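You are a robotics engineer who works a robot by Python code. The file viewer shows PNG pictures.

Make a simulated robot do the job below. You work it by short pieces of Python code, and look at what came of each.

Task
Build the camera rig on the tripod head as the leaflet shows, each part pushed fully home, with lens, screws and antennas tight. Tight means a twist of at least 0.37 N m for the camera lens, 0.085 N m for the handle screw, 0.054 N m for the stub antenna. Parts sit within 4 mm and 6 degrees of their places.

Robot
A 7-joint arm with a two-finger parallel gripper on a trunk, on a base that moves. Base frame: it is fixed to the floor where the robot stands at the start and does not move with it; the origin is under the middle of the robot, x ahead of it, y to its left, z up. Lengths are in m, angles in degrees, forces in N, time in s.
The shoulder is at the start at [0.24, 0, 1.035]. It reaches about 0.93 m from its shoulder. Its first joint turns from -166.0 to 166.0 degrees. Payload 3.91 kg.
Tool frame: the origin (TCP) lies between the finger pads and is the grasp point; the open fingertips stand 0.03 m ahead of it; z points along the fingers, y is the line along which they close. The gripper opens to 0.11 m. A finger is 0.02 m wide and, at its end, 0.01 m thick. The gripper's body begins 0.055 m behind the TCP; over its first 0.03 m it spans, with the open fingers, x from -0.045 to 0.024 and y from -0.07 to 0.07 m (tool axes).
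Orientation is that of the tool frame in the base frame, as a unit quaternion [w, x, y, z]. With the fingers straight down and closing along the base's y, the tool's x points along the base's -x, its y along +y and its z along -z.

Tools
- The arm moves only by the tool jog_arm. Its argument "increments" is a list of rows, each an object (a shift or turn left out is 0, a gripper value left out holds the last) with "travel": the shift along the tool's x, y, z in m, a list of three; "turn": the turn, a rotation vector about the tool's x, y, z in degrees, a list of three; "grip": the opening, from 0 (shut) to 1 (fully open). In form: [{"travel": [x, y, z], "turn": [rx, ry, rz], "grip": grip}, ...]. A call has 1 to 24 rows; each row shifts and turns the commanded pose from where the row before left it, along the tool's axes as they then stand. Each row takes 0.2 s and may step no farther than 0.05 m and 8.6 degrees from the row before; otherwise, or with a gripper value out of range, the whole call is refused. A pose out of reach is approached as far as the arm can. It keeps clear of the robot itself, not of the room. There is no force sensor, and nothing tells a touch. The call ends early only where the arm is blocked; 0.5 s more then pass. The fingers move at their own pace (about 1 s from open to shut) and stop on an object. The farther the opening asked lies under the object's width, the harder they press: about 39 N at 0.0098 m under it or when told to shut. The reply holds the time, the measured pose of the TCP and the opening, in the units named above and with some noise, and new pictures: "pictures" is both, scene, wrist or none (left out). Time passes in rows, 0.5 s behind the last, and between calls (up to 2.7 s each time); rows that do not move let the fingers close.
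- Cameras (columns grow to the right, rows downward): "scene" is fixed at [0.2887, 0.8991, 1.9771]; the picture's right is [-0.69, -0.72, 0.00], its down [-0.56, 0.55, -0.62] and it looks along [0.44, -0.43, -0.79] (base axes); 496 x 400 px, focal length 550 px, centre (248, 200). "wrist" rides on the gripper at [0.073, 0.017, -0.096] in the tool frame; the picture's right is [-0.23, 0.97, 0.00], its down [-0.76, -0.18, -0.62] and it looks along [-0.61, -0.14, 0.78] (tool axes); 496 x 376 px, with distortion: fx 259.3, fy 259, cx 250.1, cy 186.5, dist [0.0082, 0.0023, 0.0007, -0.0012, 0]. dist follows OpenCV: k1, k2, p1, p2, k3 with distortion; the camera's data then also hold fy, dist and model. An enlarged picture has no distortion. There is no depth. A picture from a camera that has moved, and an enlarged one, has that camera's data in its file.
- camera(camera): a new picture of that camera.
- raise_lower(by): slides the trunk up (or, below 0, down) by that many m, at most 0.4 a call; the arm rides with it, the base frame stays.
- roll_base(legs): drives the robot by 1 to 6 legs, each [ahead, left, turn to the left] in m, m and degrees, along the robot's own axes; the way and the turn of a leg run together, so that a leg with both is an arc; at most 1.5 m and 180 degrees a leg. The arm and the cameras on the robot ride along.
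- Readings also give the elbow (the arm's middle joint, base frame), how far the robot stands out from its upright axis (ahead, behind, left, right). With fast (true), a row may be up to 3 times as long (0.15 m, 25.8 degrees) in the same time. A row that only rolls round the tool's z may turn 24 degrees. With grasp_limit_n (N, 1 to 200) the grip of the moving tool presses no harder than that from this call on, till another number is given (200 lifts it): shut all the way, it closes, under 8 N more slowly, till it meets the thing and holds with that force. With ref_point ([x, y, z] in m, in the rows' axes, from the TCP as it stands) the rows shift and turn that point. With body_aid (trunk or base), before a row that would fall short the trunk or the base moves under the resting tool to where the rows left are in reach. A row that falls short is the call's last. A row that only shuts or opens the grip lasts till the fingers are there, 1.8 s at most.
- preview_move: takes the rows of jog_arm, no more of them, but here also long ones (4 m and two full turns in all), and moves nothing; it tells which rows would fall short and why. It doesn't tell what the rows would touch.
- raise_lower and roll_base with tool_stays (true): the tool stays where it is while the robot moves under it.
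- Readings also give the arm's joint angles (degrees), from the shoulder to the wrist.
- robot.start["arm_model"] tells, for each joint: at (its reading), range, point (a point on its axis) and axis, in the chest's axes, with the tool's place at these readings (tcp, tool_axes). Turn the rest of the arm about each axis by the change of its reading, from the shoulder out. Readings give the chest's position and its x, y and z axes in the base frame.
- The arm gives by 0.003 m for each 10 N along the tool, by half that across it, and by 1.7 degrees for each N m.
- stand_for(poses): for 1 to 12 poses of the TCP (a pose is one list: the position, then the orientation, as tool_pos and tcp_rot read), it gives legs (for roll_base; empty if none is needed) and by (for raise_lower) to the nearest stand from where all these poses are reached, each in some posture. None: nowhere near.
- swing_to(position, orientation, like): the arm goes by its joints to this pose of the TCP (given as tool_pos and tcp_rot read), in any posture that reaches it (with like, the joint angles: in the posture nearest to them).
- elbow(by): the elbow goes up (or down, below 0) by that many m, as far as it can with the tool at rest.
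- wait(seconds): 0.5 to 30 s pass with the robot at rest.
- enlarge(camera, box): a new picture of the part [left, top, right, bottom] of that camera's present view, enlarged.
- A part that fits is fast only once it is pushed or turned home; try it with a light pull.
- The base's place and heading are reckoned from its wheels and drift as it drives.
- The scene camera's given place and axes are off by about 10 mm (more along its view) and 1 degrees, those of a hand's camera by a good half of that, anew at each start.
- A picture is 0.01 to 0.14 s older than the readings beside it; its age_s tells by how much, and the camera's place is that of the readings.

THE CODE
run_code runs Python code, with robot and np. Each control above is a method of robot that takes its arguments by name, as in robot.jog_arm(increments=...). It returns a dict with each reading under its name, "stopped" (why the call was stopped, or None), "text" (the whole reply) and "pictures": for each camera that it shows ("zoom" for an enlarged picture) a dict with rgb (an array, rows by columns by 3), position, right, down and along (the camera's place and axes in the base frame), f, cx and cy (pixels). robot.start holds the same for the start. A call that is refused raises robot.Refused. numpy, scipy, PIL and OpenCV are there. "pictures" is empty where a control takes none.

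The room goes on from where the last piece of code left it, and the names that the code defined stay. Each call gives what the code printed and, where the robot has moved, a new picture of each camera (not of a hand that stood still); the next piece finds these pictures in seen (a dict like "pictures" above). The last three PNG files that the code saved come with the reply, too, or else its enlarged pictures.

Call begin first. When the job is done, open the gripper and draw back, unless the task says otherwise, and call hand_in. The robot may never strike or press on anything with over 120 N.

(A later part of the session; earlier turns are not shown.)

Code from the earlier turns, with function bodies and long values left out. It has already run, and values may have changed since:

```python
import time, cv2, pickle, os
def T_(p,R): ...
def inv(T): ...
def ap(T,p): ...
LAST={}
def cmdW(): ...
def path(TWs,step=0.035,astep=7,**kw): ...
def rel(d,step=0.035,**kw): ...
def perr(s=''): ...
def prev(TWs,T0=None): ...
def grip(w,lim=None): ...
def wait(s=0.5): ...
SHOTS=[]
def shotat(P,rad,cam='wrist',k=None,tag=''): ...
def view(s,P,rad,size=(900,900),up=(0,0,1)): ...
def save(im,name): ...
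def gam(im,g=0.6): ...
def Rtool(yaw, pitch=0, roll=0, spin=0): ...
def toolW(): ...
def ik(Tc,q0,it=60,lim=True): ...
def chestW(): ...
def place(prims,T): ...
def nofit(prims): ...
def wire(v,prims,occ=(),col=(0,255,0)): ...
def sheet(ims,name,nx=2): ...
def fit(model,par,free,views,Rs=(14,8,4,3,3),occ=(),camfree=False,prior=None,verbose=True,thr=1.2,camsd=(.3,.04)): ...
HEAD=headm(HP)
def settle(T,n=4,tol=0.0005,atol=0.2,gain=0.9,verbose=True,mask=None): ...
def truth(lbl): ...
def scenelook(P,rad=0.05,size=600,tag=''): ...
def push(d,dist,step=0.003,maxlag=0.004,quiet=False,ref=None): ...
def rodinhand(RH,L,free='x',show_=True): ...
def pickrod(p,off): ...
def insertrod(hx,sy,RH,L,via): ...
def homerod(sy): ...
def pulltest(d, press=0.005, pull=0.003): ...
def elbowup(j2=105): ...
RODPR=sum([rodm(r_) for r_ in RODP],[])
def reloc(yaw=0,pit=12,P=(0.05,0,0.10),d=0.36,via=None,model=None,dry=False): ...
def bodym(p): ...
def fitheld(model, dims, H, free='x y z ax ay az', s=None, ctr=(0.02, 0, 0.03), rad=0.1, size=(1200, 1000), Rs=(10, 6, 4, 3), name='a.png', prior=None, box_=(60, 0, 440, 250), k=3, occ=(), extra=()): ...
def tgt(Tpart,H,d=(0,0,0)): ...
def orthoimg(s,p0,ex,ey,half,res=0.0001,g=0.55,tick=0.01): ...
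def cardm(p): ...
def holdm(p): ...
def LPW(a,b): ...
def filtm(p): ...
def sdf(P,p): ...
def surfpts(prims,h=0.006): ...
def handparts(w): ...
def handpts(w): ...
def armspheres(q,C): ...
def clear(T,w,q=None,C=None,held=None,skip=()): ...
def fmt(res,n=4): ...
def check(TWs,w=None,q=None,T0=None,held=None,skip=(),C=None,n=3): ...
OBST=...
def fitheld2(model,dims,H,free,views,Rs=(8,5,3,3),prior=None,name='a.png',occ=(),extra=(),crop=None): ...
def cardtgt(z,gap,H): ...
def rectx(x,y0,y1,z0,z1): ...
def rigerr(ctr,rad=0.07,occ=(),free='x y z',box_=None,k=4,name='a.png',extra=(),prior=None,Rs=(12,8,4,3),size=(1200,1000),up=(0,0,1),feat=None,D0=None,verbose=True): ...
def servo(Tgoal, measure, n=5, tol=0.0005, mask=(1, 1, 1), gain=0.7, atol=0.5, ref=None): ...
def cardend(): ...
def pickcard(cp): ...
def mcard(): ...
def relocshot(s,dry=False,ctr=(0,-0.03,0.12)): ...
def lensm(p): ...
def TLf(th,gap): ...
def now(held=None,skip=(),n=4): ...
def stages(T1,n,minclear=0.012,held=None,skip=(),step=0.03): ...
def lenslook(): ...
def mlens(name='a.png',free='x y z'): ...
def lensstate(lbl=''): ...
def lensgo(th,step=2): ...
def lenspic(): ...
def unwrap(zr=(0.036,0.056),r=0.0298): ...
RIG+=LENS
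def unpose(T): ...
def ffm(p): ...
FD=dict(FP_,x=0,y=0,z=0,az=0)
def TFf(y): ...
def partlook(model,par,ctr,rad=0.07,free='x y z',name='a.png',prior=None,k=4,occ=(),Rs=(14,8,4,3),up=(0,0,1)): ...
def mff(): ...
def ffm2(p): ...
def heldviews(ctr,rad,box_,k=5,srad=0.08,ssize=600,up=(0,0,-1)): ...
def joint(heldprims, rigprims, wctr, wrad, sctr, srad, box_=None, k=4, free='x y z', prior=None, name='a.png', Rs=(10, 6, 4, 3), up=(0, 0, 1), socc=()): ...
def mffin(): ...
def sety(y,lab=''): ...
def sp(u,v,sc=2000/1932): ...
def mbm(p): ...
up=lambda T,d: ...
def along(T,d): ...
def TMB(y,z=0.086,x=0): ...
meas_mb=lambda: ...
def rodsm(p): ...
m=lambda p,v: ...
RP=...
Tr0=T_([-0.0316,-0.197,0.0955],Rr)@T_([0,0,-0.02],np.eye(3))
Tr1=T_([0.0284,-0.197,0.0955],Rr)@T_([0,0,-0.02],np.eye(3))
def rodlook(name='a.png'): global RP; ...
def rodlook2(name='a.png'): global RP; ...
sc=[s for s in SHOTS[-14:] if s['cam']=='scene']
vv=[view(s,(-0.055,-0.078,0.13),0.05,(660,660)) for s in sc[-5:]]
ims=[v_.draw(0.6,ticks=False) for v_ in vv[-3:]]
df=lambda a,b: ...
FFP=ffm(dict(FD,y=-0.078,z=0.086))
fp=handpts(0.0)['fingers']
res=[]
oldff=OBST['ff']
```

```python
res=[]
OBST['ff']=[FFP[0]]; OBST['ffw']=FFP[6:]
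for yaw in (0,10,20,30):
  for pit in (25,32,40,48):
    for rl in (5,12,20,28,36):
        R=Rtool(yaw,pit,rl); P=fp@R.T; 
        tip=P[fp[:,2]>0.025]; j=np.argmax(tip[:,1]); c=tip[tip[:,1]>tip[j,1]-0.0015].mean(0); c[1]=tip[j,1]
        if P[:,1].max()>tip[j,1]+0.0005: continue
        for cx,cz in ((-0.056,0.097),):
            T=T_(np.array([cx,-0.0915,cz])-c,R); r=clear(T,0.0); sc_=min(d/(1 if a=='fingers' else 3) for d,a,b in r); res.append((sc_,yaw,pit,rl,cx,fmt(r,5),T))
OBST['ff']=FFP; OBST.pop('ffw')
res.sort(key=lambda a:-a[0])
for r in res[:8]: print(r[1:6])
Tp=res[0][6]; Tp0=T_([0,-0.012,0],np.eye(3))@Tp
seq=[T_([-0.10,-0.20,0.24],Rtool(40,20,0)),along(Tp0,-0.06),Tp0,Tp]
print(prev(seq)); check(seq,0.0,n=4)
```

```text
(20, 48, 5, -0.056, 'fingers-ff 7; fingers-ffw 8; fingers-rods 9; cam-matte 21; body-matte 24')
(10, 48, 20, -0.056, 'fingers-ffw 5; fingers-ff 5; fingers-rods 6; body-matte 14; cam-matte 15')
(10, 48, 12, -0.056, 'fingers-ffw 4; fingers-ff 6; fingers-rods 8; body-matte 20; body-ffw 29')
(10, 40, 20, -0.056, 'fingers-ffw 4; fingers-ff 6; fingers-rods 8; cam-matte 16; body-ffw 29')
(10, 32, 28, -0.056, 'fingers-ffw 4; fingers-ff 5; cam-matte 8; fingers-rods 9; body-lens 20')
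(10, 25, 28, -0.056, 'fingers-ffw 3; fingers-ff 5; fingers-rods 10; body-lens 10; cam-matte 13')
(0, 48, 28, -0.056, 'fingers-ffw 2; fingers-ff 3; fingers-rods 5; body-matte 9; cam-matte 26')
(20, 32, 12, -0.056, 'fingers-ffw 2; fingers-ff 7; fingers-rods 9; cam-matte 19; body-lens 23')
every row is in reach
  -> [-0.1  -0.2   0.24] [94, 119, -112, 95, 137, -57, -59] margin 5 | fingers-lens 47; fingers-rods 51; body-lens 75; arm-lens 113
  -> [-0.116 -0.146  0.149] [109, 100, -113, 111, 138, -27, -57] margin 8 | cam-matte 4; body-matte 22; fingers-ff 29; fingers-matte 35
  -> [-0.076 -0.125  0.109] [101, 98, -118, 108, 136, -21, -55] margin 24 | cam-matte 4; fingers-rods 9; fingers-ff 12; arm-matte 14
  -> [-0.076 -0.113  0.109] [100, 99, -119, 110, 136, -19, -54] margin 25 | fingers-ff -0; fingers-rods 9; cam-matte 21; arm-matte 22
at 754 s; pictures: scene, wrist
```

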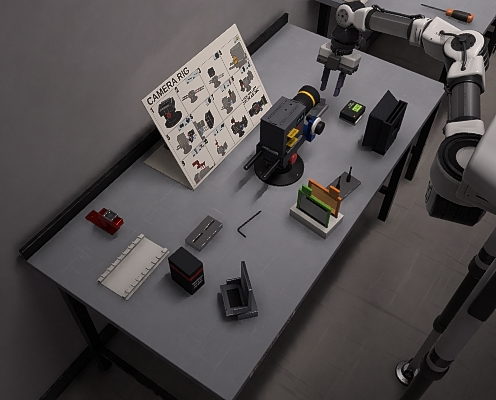

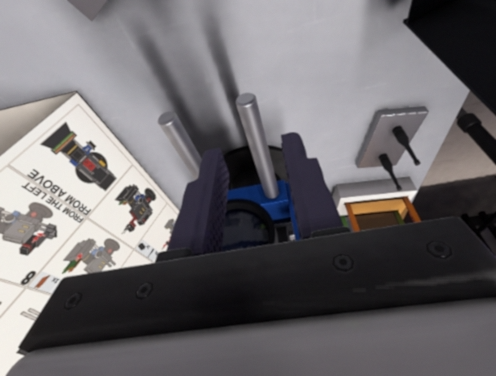

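```python
res=[]
OBST['ff']=[FFP[0]]; OBST['ffw']=FFP[6:]; Cw=chestW(); q0=np.array([100, 99, -110, 110, 126, -30, -44.])
for yaw in (-20,-10,0,5,10,15):
  for pit in (20,30,40,48,54):
    for rl in (0,6,12,20,28,36,44):
        R=Rtool(yaw,pit,rl); P=fp@R.T; 
        tip=P[fp[:,2]>0.025]; j=np.argmax(tip[:,1]); c=tip[tip[:,1]>tip[j,1]-0.0015].mean(0); c[1]=tip[j,1]
        if P[:,1].max()>tip[j,1]+0.0005: continue
        T=T_(np.array([-0.055,-0.0915,0.096])-c,R); q,e=ik(inv(Cw)@T,q0,lim=False); r=clear(T,0.0,q); sc_=min(d/(1 if a=='fingers' else 8 if b=='matte' else 3) for d,a,b in r); res.append((sc_,yaw,pit,rl,q.round().tolist(),fmt(r,6),T))
# one finger of the open hand, pushing with its pad
for w in (0.05,0.07):
 fw=handpts(w)['fingers']; fw=fw[fw[:,1]<0]
 for yaw in (-10,0,5,10,15,20):
  for pit in (20,30,40,48,54):
    for rl in (0,6,12,20,28):
        R=Rtool(yaw,pit,rl); P=fw@R.T
        tip=P[fw[:,2]>0.025]; j=np.argmax(tip[:,1]); c=tip[tip[:,1]>tip[j,1]-0.0015].mean(0); c[1]=tip[j,1]
        if P[:,1].max()>tip[j,1]+0.0005: continue
        T=T_(np.array([-0.055,-0.0915,0.096])-c,R); q,e=ik(inv(Cw)@T,q0,lim=False); r=clear(T,w,q); sc_=min(d/(1 if a=='fingers' else 8 if b=='matte' else 3) for d,a,b in r); res.append((sc_,yaw,pit,rl,w,fmt(r,6),T))
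OBST['ff']=FFP; OBST.pop('ffw')
res.sort(key=lambda a:-a[0])
for r in res[:12]: print(r[1:6])
```

```text
(15, 40, 6, 0.07, 'fingers-ffw 6; fingers-ff 7; fingers-rods 13; body-ffw 22; fingers-head 31; fingers-body 42')
(20, 40, 6, 0.07, 'fingers-ff 6; fingers-ffw 7; fingers-rods 12; body-ffw 23; fingers-head 33; fingers-body 46')
(15, 40, 6, 0.05, 'fingers-ffw 6; fingers-ff 7; fingers-rods 13; body-ffw 22; fingers-head 24; fingers-body 37')
(15, 54, 0, 0.07, 'fingers-ff 6; fingers-ffw 10; fingers-rods 12; cam-ants 20; fingers-head 25; body-ffw 31')
(15, 30, 20, 0.07, 'fingers-ff 6; fingers-ffw 7; fingers-rods 12; body-ffw 26; body-lens 29; fingers-head 33')
(20, 40, 6, 0.05, 'fingers-ff 6; fingers-ffw 7; fingers-rods 12; body-ffw 23; fingers-head 29; fingers-body 41')
(15, 48, 0, 0.07, 'fingers-ff 6; fingers-ffw 6; fingers-rods 12; fingers-head 25; body-ffw 26; cam-ants 31')
(15, 20, 20, 0.07, 'fingers-ffw 6; fingers-ff 6; fingers-rods 13; body-lens 17; body-ffw 21; fingers-lens 29')
(10, 40, 12, 0.07, 'fingers-ff 6; fingers-ffw 6; fingers-rods 12; body-ffw 23; fingers-head 28; fingers-body 37')
(15, 40, 12, 0.07, 'fingers-ff 6; fingers-ffw 8; fingers-rods 12; body-ffw 24; fingers-head 33; fingers-body 44')
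(20, 40, 12, 0.07, 'fingers-ff 6; fingers-ffw 9; fingers-rods 12; body-ffw 25; fingers-head 33; body-lens 43')
(20, 40, 0, 0.05, 'fingers-ffw 6; fingers-ff 6; fingers-rods 12; body-ffw 21; fingers-head 25; fingers-body 40')
at 754 s; pictures: none, as the robot has not moved
```

```python
Tp=[r for r in res if r[1:5]==(15,40,12,0.07)][0][6]; Tp0=T_([0,-0.008,0],np.eye(3))@Tp
seq=[T_([-0.11,-0.15,0.25],Rtool(40,20,0)),along(Tp0,-0.07),Tp0]
print(prev(seq+[Tp])); check(seq+[Tp],0.07,n=5)
```

```text
every row is in reach
  -> [-0.11 -0.15  0.25] [96, 123, -110, 105, 137, -52, -53] margin 1 | fingers-lens 31; fingers-rods 57; fingers-ff 68; body-lens 71; fingers-matte 76
  -> [-0.129 -0.106  0.17 ] [106, 110, -114, 117, 140, -29, -46] margin 3 | fingers-ff 30; body-matte 42; fingers-lens 45; fingers-matte 53; cam-matte 55
  -> [-0.091 -0.081  0.118] [96, 107, -121, 114, 137, -21, -43] margin 15 | fingers-ff 8; fingers-rods 12; body-ff 27; fingers-head 35; body-matte 41
  -> [-0.091 -0.073  0.118] [95, 108, -122, 115, 137, -19, -42] margin 16 | fingers-ff -0; fingers-rods 12; body-ff 24; fingers-head 33; fingers-body 44
at 754 s; pictures: scene, wrist
```

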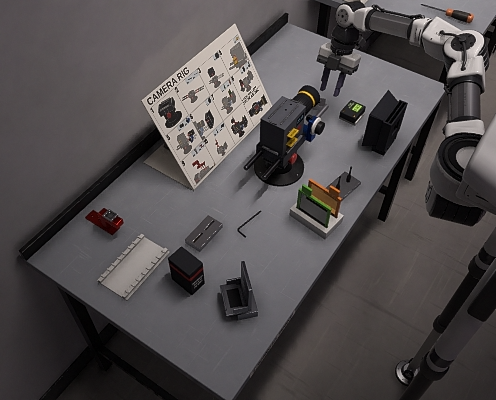

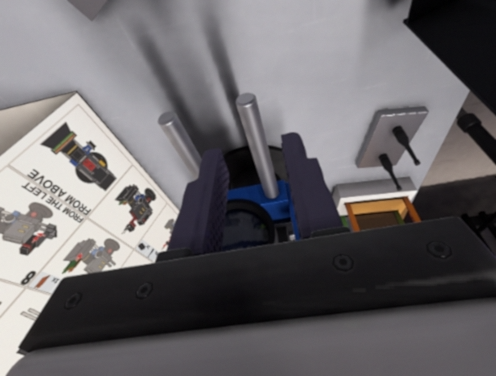

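```python
path([up(cmdW(),0.05),seq[0]],0.03); now(); grip(0.07)
print(stages(seq[1],3)); path([along(Tp0,-0.02)],0.015); wait(0.5); now()
RIGF=HEAD+RODPR+RIG+nofit(FFP)
D=rigerr((-0.055,-0.07,0.11),0.07,feat=RIGF,name=None)
Tp0d=D@Tp0; path([Tp0d],0.008); wait(0.5); settle(Tp0d,2,0.001,0.4); now()
D=rigerr((-0.055,-0.07,0.11),0.07,feat=RIGF)
ffbefore=scenelook((-0.055,-0.078,0.13),0.05,660)
```

```text
now J [100, 109, -97, 105, 120, -64, -42] fingers-lens 61; arm-lens 175; arm-body 182; arm-matte 183
   now J [104, 104, -98, 109, 120, -57, -37] fingers-lens 47; fingers-ff 57; fingers-body 88; fingers-matte 97
   now J [108, 100, -100, 114, 119, -49, -33] fingers-ff 41; fingers-lens 50; fingers-matte 75; body-matte 77
   now J [111, 96, -104, 117, 118, -41, -30] fingers-ff 31; body-matte 40; fingers-matte 51; cam-matte 54
True
   now J [105, 93, -109, 115, 112, -36, -26] fingers-ff 15; fingers-rods 25; body-matte 41; fingers-head 46
fit n [128] med px 0.66 x=-1.43(0.20) y=0.55(0.09) z=0.59(0.06)
settled 1 [ 0.35 -0.09 -0.13] [-0.1  -0.02  0.23]
   now J [103, 92, -110, 114, 109, -34, -24] fingers-ff 7; fingers-rods 14; body-ff 29; fingers-head 37
fit n [80] med px 0.60 x=0.83(0.56) y=1.07(0.26) z=-0.04(0.10)
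at 764 s; pictures: scene, wrist, a.png
```

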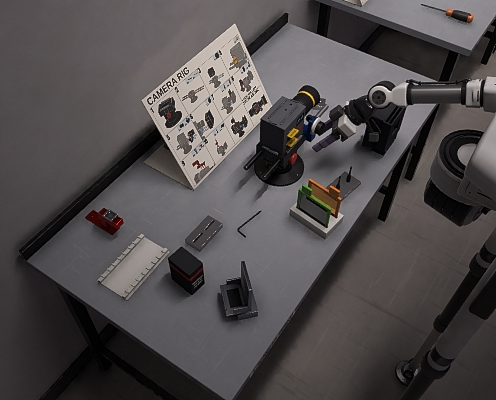

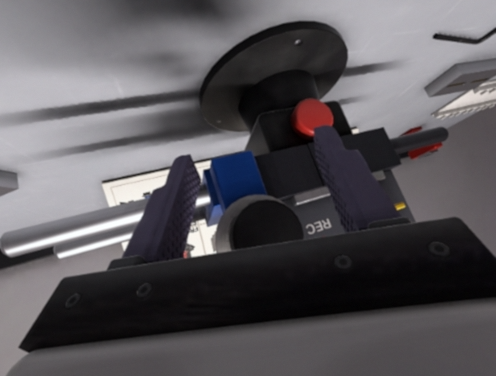

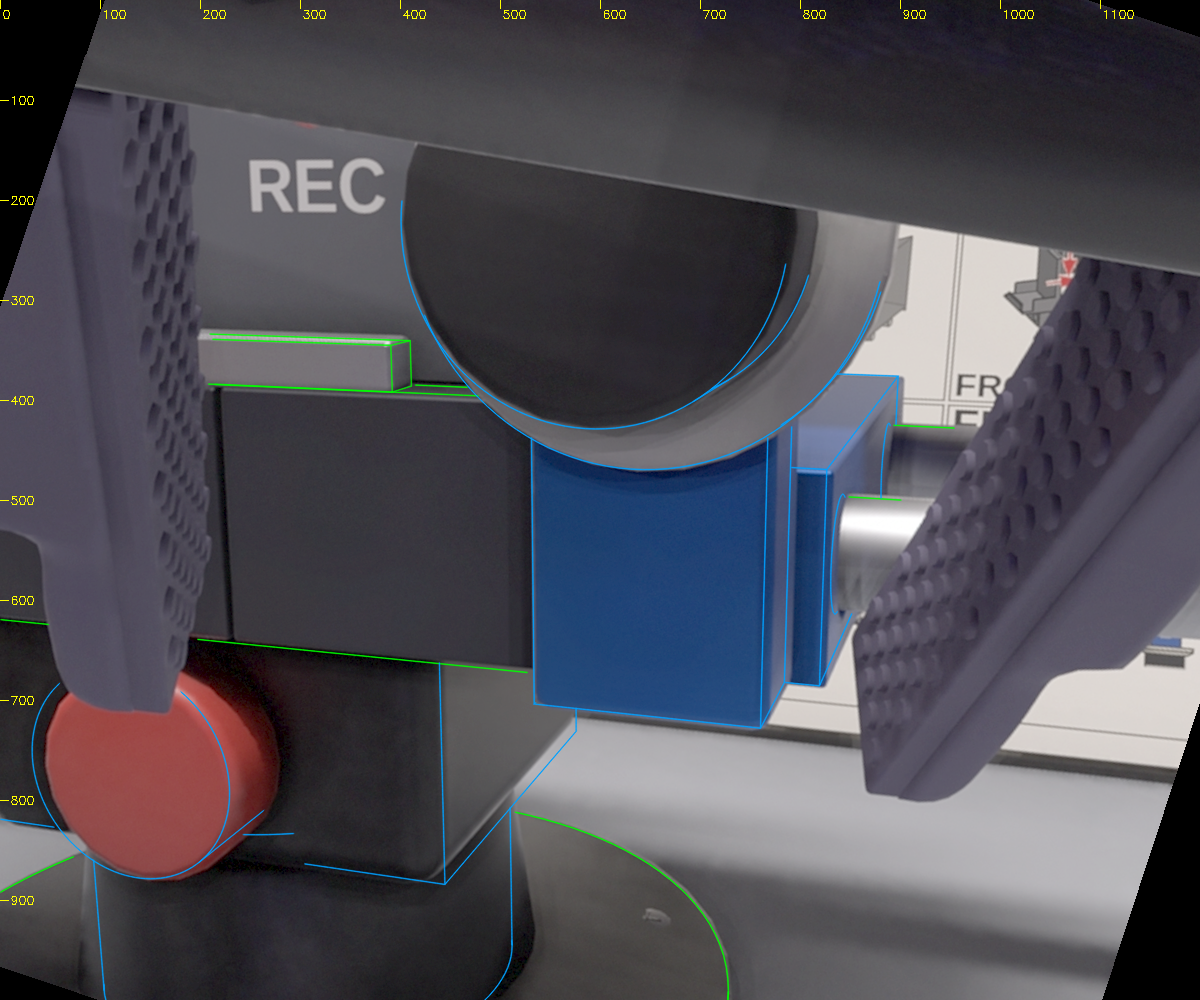

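```python
rel([0.002,0.003,0],0.003)
push([0,1,0],0.012,0.002,0.003)
f1=scenelook((-0.055,-0.078,0.13),0.05,660)
rel([0,-0.012,0],0.004); wait(0.6)
f2=scenelook((-0.055,-0.078,0.13),0.05,660)
for v_ in (ffbefore,f1,f2): p=fit(lambda p: ffm2(p)+nofit(HEAD+RIG+RODPR),dict(x=0,y=-0.078,z=0.086,ax=0,ay=0,az=0),'ay y',[v_],Rs=(12,8,4,3))
sheet([ffbefore.draw(0.6),f1.draw(0.6),f2.draw(0.6),df(ffbefore,f1),df(f1,f2),df(ffbefore,f2)],'a.png',3)
```

```text
cmd 2.0 at [-90.1 -73.2 117.6] err [-0.4 -0.   0.4] rot [ 0.17  0.02 -0.38] w 0.0696
  cmd 4.0 at [-90.6 -72.7 117. ] err [-0.9 -1.5 -0.1] rot [ 0.09  0.01 -0.45] w 0.07
  cmd 6.0 at [-90.9 -71.7 116.9] err [-1.3 -2.5 -0.2] rot [-0.12  0.09 -0.46] w 0.0702
  cmd 8.0 at [-90.6 -71.7 117.5] err [-1.  -4.5  0.3] rot [-0.19  0.07 -0.77] w 0.0707
  resistance, lag 3.9
fit n [128] med px 0.67 ay=-0.24(0.03) y=-78.38(0.07)
fit n [131] med px 0.71 ay=-0.15(0.03) y=-77.97(0.07)
fit n [131] med px 0.70 ay=-0.16(0.03) y=-77.97(0.07)
at 768 s; pictures: scene, wrist, a.png
```

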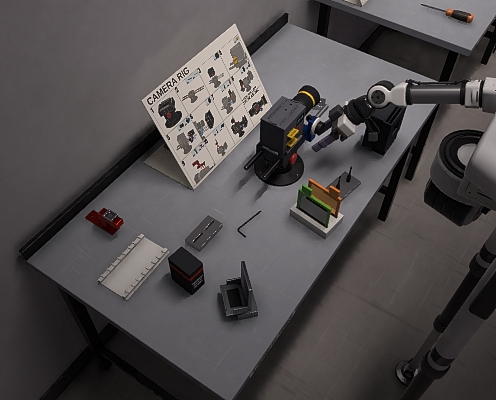

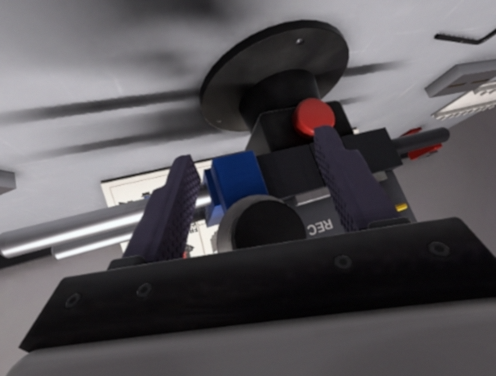

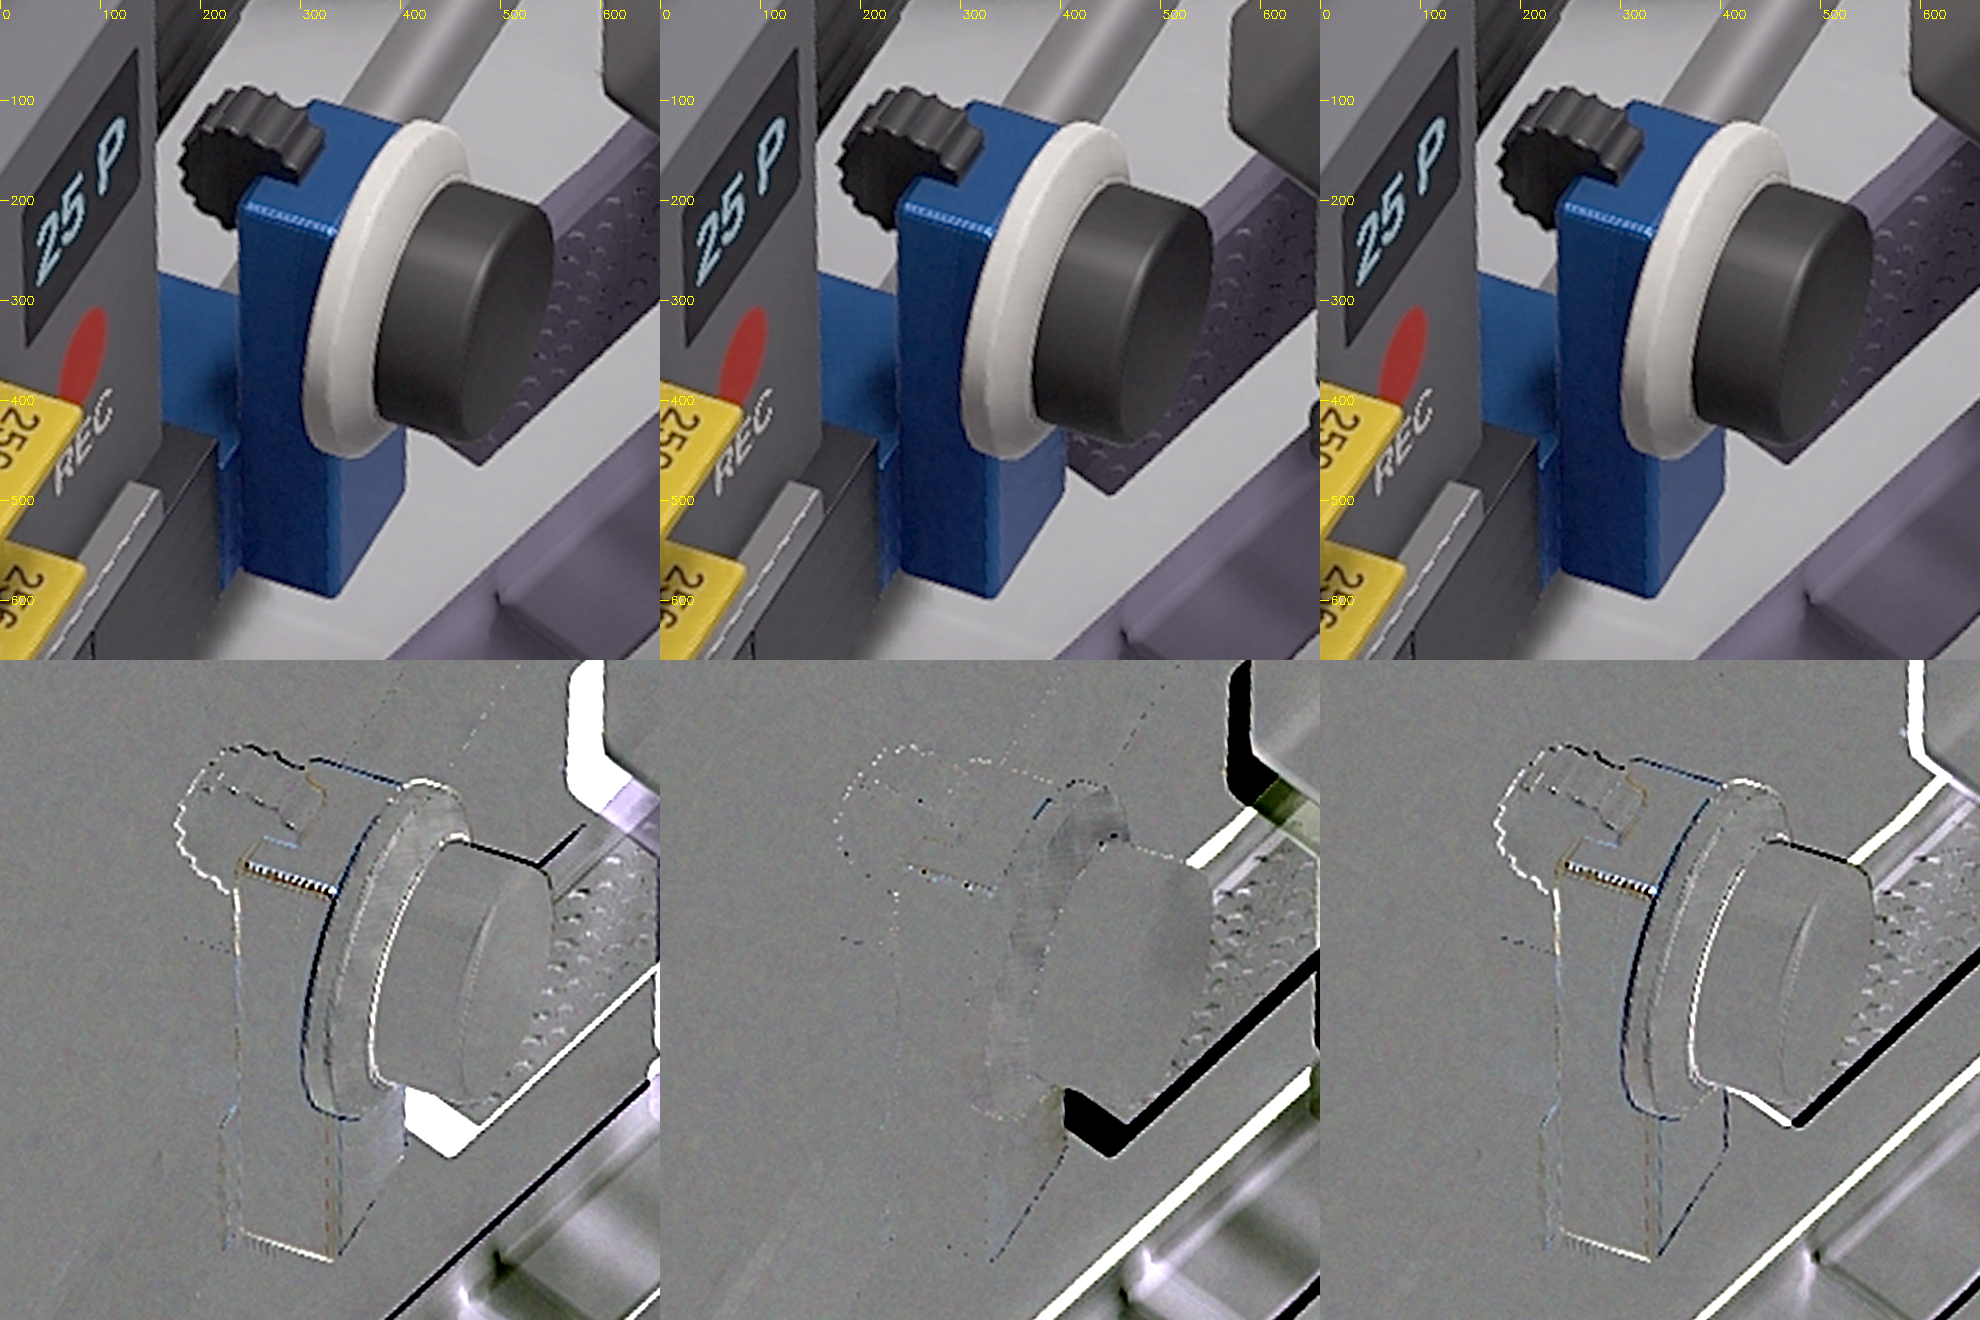

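```python
res=[]; Cw=chestW(); q0=np.array(LAST['joint angles'],float)
OBST['ff']=[FFP[0]]; OBST['ffw']=FFP[6:]
for w in (0.045,):
 fw=handpts(w)['fingers']; fw=fw[fw[:,1]>0]
 for yaw in (-25,-20,-15,-10,-5,0):
  for pit in (30,35,40,45):
    for rl in (-20,-12,-6,0):
        R=Rtool(yaw,pit,rl); P=fw@R.T
        tip=P[fw[:,2]>0.025]; j=np.argmin(tip[:,1]); c=tip[tip[:,1]<tip[j,1]+0.0015]; c=c[np.argmax(c[:,0])].copy(); c[1]=tip[j,1]
        if P[:,1].min()<tip[j,1]-0.0005: continue
        T=T_(np.array([-0.054,-0.0645,0.096])-c,R); q,e=ik(inv(Cw)@T,q0,lim=False); r=clear(T,w,q); sc_=min(d/(1 if a=='fingers' else 8 if b=='matte' else 3) for d,a,b in r); res.append((sc_,yaw,pit,rl,w,fmt(r,7),T))
OBST['ff']=FFP; OBST.pop('ffw')
res.sort(key=lambda a:-a[0])
for r in res[:8]: print(r[1:6])
```

```text
(0, 45, -12, 0.045, 'fingers-head 7; fingers-ffw 8; fingers-ff 8; fingers-rods 15; body-ffw 25; fingers-body 28; cam-ants 29')
(-5, 45, -12, 0.045, 'fingers-head 7; fingers-ffw 8; fingers-ff 8; fingers-rods 15; cam-ants 25; body-ffw 26; fingers-body 27')
(-10, 45, -6, 0.045, 'fingers-head 6; fingers-ffw 8; fingers-ff 8; fingers-rods 14; body-ffw 25; fingers-body 26; cam-ants 27')
(-15, 45, 0, 0.045, 'fingers-ffw 6; fingers-head 6; fingers-ff 8; fingers-rods 14; body-ffw 25; fingers-body 26; cam-ants 29')
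(-10, 45, -12, 0.045, 'fingers-head 6; fingers-ff 7; fingers-ffw 8; fingers-rods 14; cam-ants 25; fingers-body 25; body-ffw 27')
(-10, 40, -6, 0.045, 'fingers-ffw 6; fingers-head 6; fingers-ff 8; fingers-rods 14; body-ffw 21; fingers-body 25; body-cards 38')
(-5, 45, -6, 0.045, 'fingers-ffw 6; fingers-head 7; fingers-ff 8; fingers-rods 15; body-ffw 24; fingers-body 28; cam-ants 30')
(-15, 40, -6, 0.045, 'fingers-head 6; fingers-ffw 7; fingers-ff 7; fingers-rods 13; body-ffw 22; fingers-body 23; body-cards 33')
at 768 s; pictures: none, as the robot has not moved
```

```python
Tl=res[1][6]
path([along(Tp0,-0.06)],0.015); grip(0.056)
seq=[along(Tl,-0.06),Tl]; print(prev(seq)); wmin=check(seq,0.056,n=5)
if wmin>0.003:
    path([seq[0]],0.02,5); path([along(Tl,-0.015)],0.012); wait(0.5)
    D=rigerr((-0.055,-0.06,0.11),0.07,feat=RIGF,name=None,prior={'x':0.7,'y':1.5,'z':1.5})
    path([D@Tl],0.006); wait(0.5); settle(D@Tl,2,0.0008,0.4); now()
    g0=scenelook((-0.055,-0.078,0.13),0.05,660); y0=toolW()[1,3]
    print(grip(0.038,3)); wait(1.5); print(LAST['gripper_width'],(toolW()[1,3]-y0)*1000)
    g1=scenelook((-0.055,-0.078,0.13),0.05,660)
    for v_ in (g0,g1): p=fit(lambda p: ffm2(p)+nofit(HEAD+RIG+RODPR),dict(x=0,y=-0.078,z=0.086,ax=0,ay=0,az=0),'ay y',[v_],Rs=(12,8,4,3))
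    sheet([g0.draw(0.6),g1.draw(0.6),df(g0,g1)],'a.png',3)
```

```text
every row is in reach
  -> [-0.127 -0.061  0.154] [108, 87, -109, 141, 29, -60, 61] margin 6 | fingers-ff 17; body-matte 44; fingers-head 46; fingers-body 53; fingers-cards 53
  -> [-0.086 -0.077  0.113] [102, 82, -112, 131, 25, -57, 60] margin 9 | fingers-ff 5; fingers-head 5; fingers-rods 13; cam-ants 25; body-ff 26
fit n [102] med px 0.60 x=0.15(0.50) y=1.44(0.11) z=0.17(0.05)
settled 2 [ 0.03 -0.78  0.29] [0.27 0.06 0.04]
   now J [102, 82, -110, 132, 26, -58, 59] fingers-head 5; fingers-ff 7; fingers-rods 13; cam-ants 25
0.0367
0.0397 -0.5119136271045377
fit n [125] med px 0.68 ay=-0.15(0.03) y=-77.96(0.07)
fit n [118] med px 1.30 ay=-0.10(0.05) y=-81.33(0.08)
at 781 s; pictures: scene, wrist, a.png
```

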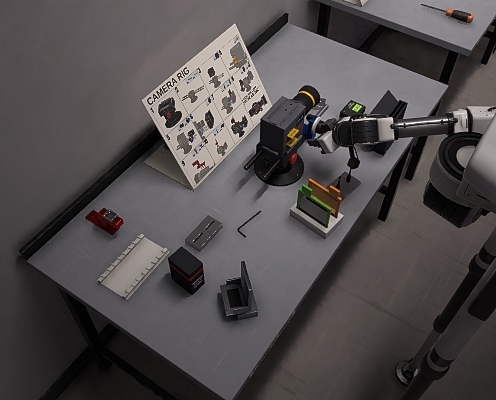

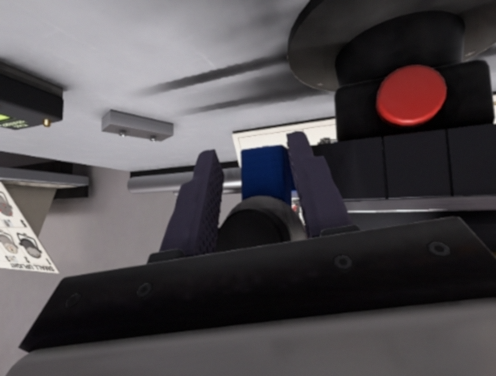

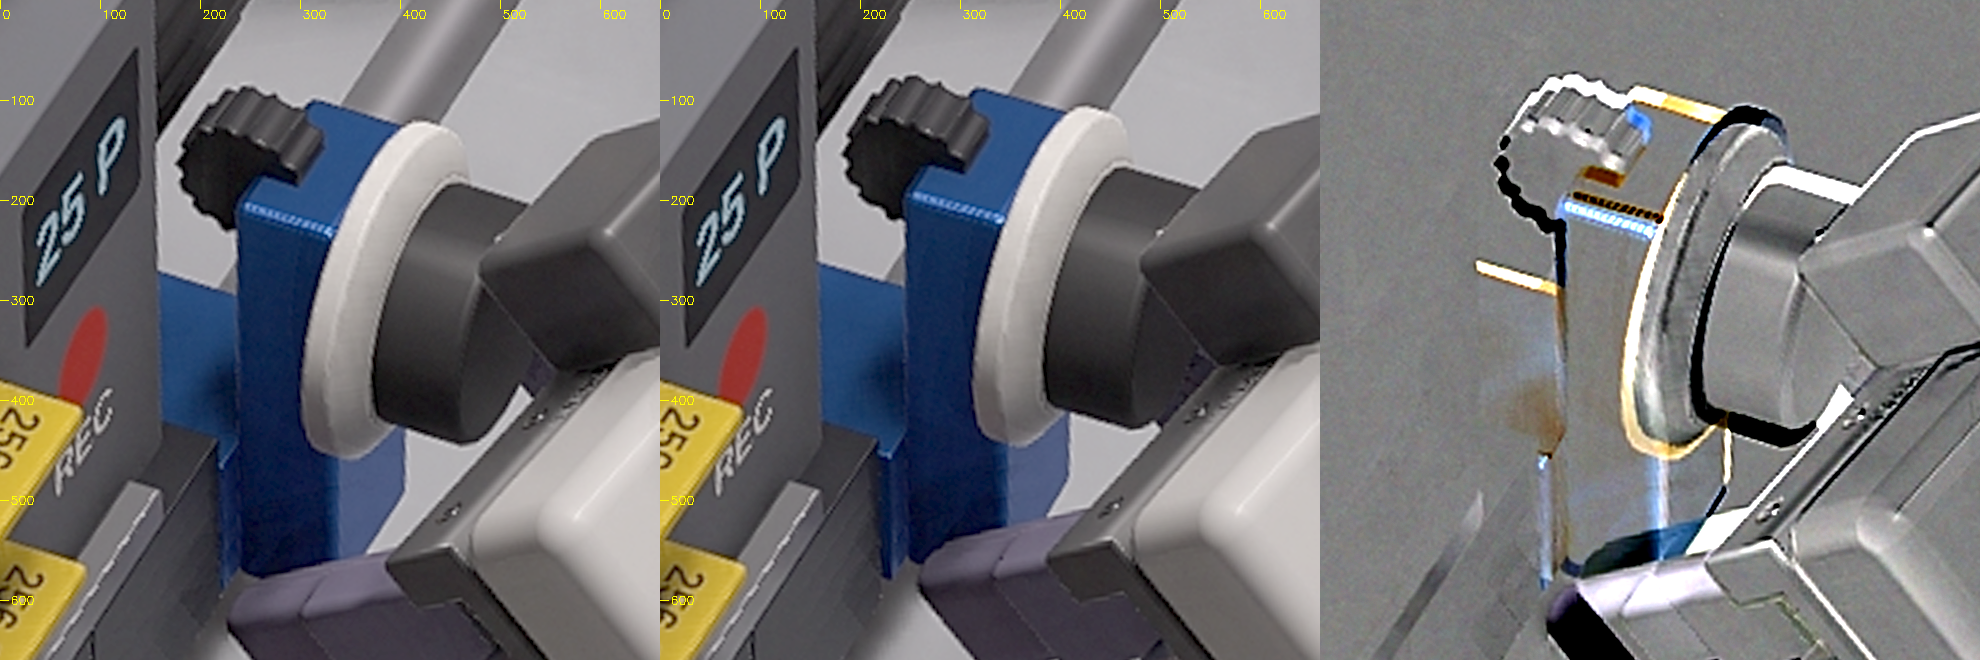

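```python
print(grip(0.06,200)); wait(0.6)
g2=scenelook((-0.055,-0.078,0.13),0.05,660)
def ffreg(v0,v1,pts,rad=22):
    out=[]
    for P in pts:
        u=v0.proj(np.array(P)); a=cv2.cvtColor(gam(v0.img),cv2.COLOR_RGB2GRAY).astype(np.float32); b=cv2.cvtColor(gam(v1.img),cv2.COLOR_RGB2GRAY).astype(np.float32)
        x,y=int(u[0]),int(u[1]); t=a[y-rad:y+rad,x-rad:x+rad]; S=30; r=cv2.matchTemplate(b[y-rad-S:y+rad+S,x-rad-S:x+rad+S],t,cv2.TM_CCOEFF_NORMED)
        j,i=np.unravel_index(r.argmax(),r.shape); pk=lambda l,c,rr: 0.5*(l-rr)/(l-2*c+rr)
        d=np.array([i-S+pk(*r[j,i-1:i+2]),j-S+pk(*r[j-1:j+2,i])])
        J=np.array([(v0.proj(np.array(P)+1e-3*e)-u) for e in np.eye(3)]).T
        out.append(np.r_[np.linalg.solve(J[:,1:],d),r.max()])
    return np.array(out).round(2)
pts=[(-0.043,-0.078,0.172),(-0.061,-0.0645,0.1645),(-0.066,-0.078,0.161)]
print('before push -> pushed\n',ffreg(ffbefore,f2,pts)); print('pushed -> pulled\n',ffreg(g0,g1,pts)); print('pushed -> pulled, free\n',ffreg(g0,g2,pts))
s=shotat(np.array([-0.06,-0.08,0.10]),0.05,k=6); vw=view(s,[-0.06,-0.08,0.10],0.05,(1000,900))
sheet([g2.draw(0.6),vw.draw(0.6,wire(vw,place(FFP,T_([0,-0.0034,0],np.eye(3)))+HEAD))],'a.png')
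```

```text
0.0594
before push -> pushed
 [[0.37 0.21 0.99]
 [0.68 0.42 0.98]
 [0.07 0.43 0.99]]
pushed -> pulled
 [[-1.84  0.7   0.98]
 [-3.48 -0.31  0.96]
 [-2.68  0.3   0.98]]
pushed -> pulled, free
 [[-1.86  0.73  0.98]
 [-3.44 -0.24  0.97]
 [-2.84  0.42  0.98]]
at 783 s; pictures: scene, wrist, a.png
```

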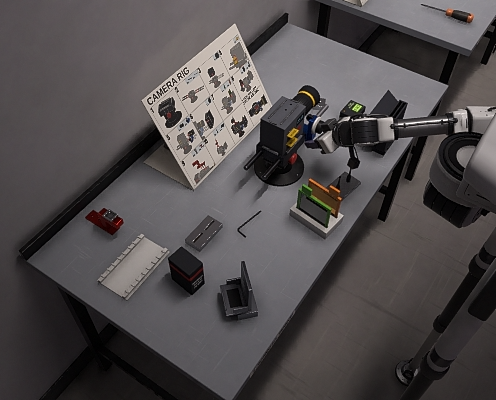

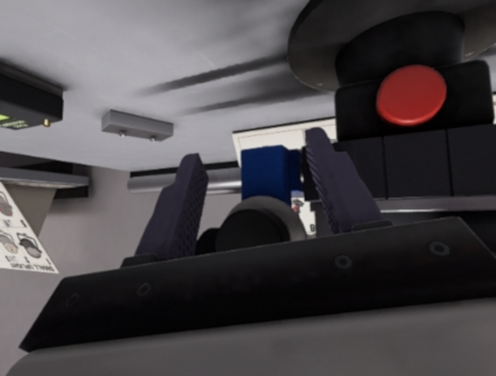

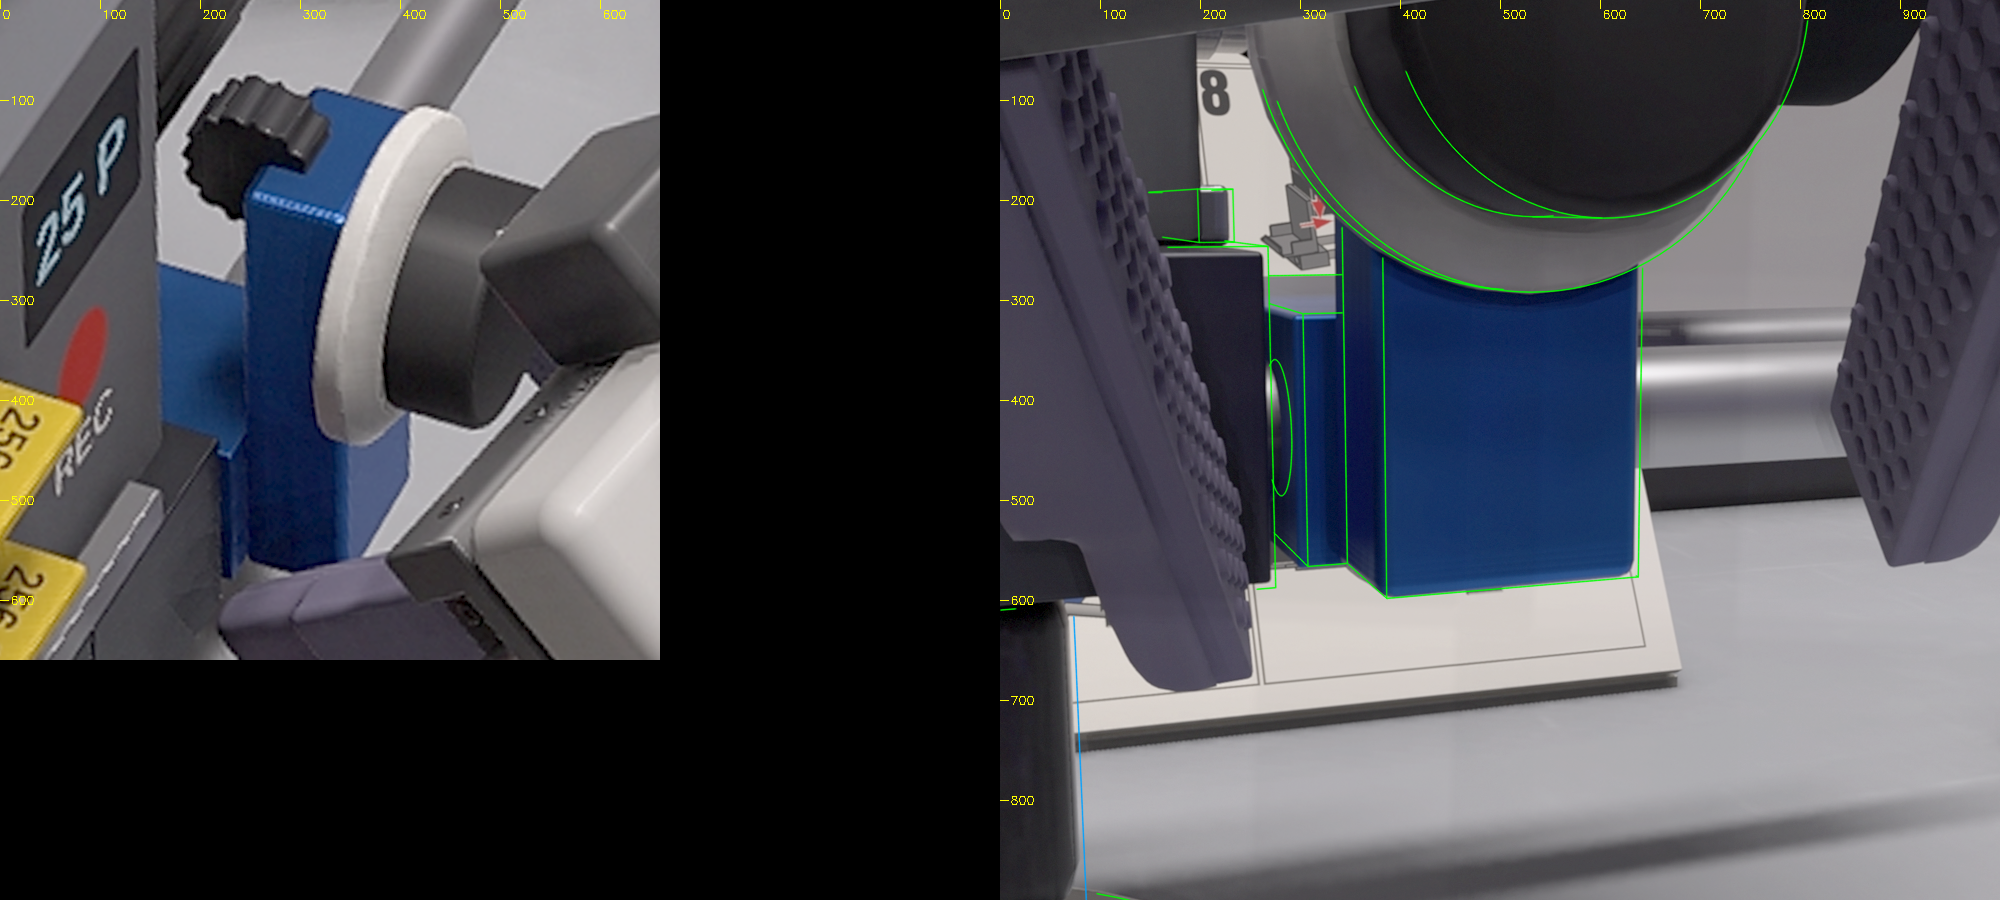

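```python
def ffmeas(lab='',name=None,p0=None):
    s=shotat(np.array([-0.055,-0.07,0.105]),0.04,k=6); vw=view(s,[-0.055,-0.07,0.105],0.05,(1000,900))
    def m(p):
        f=ffm(dict(FD,x=0,y=p['y'],z=p['z'],ax=p['ax'],ay=0,az=0)); f=f[:2]+nofit(f[2:])
        return place(f+HEAD+nofit(RIG+RODPR),T_([0,p['cy'],p['cz']],np.eye(3)))
    p=fit(m,p0 or ffmeas.p,'y z ax cy cz',[vw],Rs=(24,14,8,4,3),verbose=False); ffmeas.p=p
    print(lab,'FF y %.2f z %.2f ax %.2f'%(p['y']*1e3,p['z']*1e3,p['ax']),'| cam %.2f %.2f'%(p['cy']*1e3,p['cz']*1e3),'| lag %.1f'%((cmdW()[1,3]-toolW()[1,3])*1e3),'w',LAST['gripper_width'])
    if name: save(vw.draw(0.6,wire(vw,m(p))),name)
    return p
ffmeas.p=dict(y=-0.0812,z=0.086,ax=0,cy=0.0005,cz=0)
ffmeas('loose'); grip(0.046); wait(0.5); ffmeas('loose')
e0=cmdW()[1,3]-toolW()[1,3]
rel([0,0.006,0],0.003)
for i in range(10):
    rel([0,0.0015,0],0.002); p=ffmeas('step %d'%i,'a.png')
    if cmdW()[1,3]-toolW()[1,3]>0.0035: break
```

```text
loose FF y -81.17 z 86.37 ax -0.49 | cam 0.54 -0.29 | lag 0.3 w 0.0594
loose FF y -81.47 z 86.35 ax -0.59 | cam 0.53 -0.31 | lag 0.3 w 0.0457
step 0 FF y -81.04 z 86.26 ax -0.27 | cam 1.18 -0.11 | lag -0.1 w 0.0457
step 1 FF y -81.09 z 86.29 ax -0.39 | cam 0.56 0.30 | lag 0.5 w 0.0457
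step 2 FF y -81.07 z 86.11 ax -0.07 | cam 0.31 -0.15 | lag 0.0 w 0.0457
step 3 FF y -81.78 z 86.28 ax -0.62 | cam 0.95 -0.18 | lag 0.2 w 0.0457
step 4 FF y -81.64 z 86.38 ax -0.50 | cam 0.16 0.08 | lag 1.7 w 0.0457
step 5 FF y -81.39 z 86.56 ax -0.13 | cam 0.95 -0.27 | lag 0.4 w 0.0457
step 6 FF y -81.04 z 86.42 ax -0.35 | cam 0.79 0.57 | lag 0.8 w 0.0457
step 7 FF y -81.08 z 86.41 ax -0.37 | cam 0.36 0.52 | lag 0.6 w 0.0457
step 8 FF y -81.14 z 86.14 ax -0.34 | cam 0.03 -0.25 | lag 1.2 w 0.0457
step 9 FF y -80.56 z 86.26 ax -0.31 | cam 0.66 0.40 | lag 1.1 w 0.0457
at 790 s; pictures: scene, wrist, a.png
```

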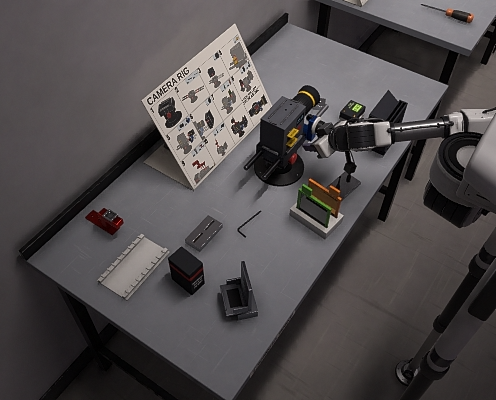

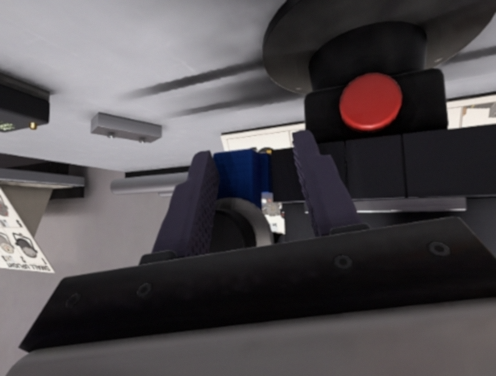

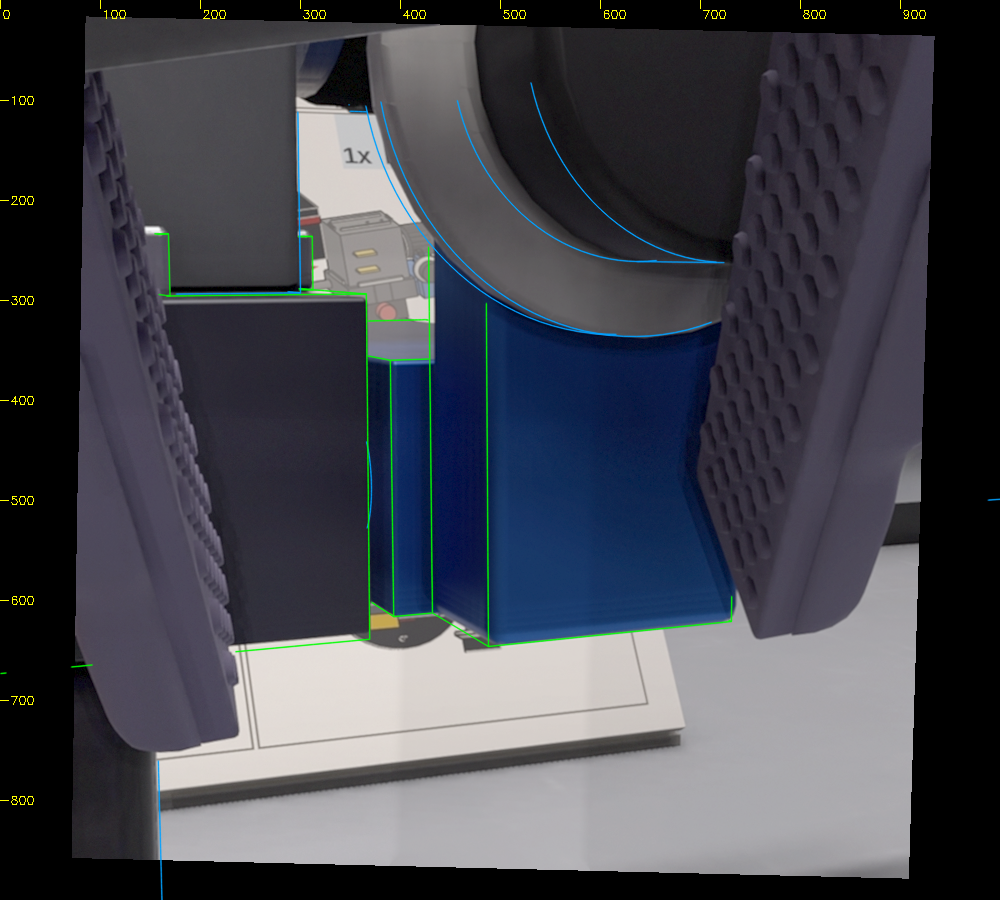

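```python
def ffs(lab='',y0=None):
    v_=scenelook((-0.055,-0.078,0.13),0.05,660); hand=nofit(place([q for n in handparts(LAST['gripper_width']).values() for q in n],toolW()))
    p=fit(lambda p: ffm2(p)+nofit(HEAD+RIG+RODPR)+hand,dict(x=0,y=y0 or ffs.y,z=0.086,ax=0,ay=0,az=0),'ay y',[v_],Rs=(12,8,4,3),verbose=False); ffs.y=p['y']; ffs.v=v_
    print(lab,'FF y %.2f ay %.2f'%(p['y']*1e3,p['ay']),'| tool y %.1f lag %.1f'%(toolW()[1,3]*1e3,(cmdW()[1,3]-toolW()[1,3])*1e3),'w',LAST['gripper_width']); return p
ffs('start',-0.081)
for i in range(12):
    rel([0,0.001,0],0.002); wait(0.5); ffs('step %d'%i)
    if cmdW()[1,3]-toolW()[1,3]>0.005: break
vpress=ffs.v
rel([0,-0.008,0],0.003); wait(0.5); ffs('released'); vrel=ffs.v
sheet([vpress.draw(0.6),vrel.draw(0.6),df(g0,vrel)],'a.png',3)
```

```text
start FF y -80.62 ay -0.01 | tool y -55.6 lag 1.1 w 0.0457
step 0 FF y -80.53 ay -0.03 | tool y -54.8 lag 1.3 w 0.0457
step 1 FF y -80.51 ay 0.00 | tool y -53.8 lag 1.2 w 0.0457
step 2 FF y -79.65 ay 0.14 | tool y -52.0 lag 0.5 w 0.0457
step 3 FF y -78.96 ay 0.34 | tool y -50.7 lag 0.2 w 0.0458
step 4 FF y -78.05 ay 0.36 | tool y -48.7 lag -0.8 w 0.0458
step 5 FF y -78.01 ay 0.34 | tool y -48.7 lag 0.2 w 0.0458
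step 6 FF y -77.45 ay 0.39 | tool y -48.2 lag 0.7 w 0.0458
step 7 FF y -77.35 ay 0.16 | tool y -47.2 lag 0.7 w 0.0457
step 8 FF y -77.32 ay 0.22 | tool y -46.7 lag 1.2 w 0.0458
step 9 FF y -77.40 ay 0.11 | tool y -45.3 lag 0.8 w 0.0457
step 10 FF y -77.39 ay 0.11 | tool y -44.4 lag 0.9 w 0.0457
step 11 FF y -77.38 ay 0.11 | tool y -42.3 lag -0.2 w 0.0457
released FF y -77.40 ay 0.12 | tool y -50.6 lag 0.1 w 0.0457
at 803 s; pictures: scene, wrist, a.png
```

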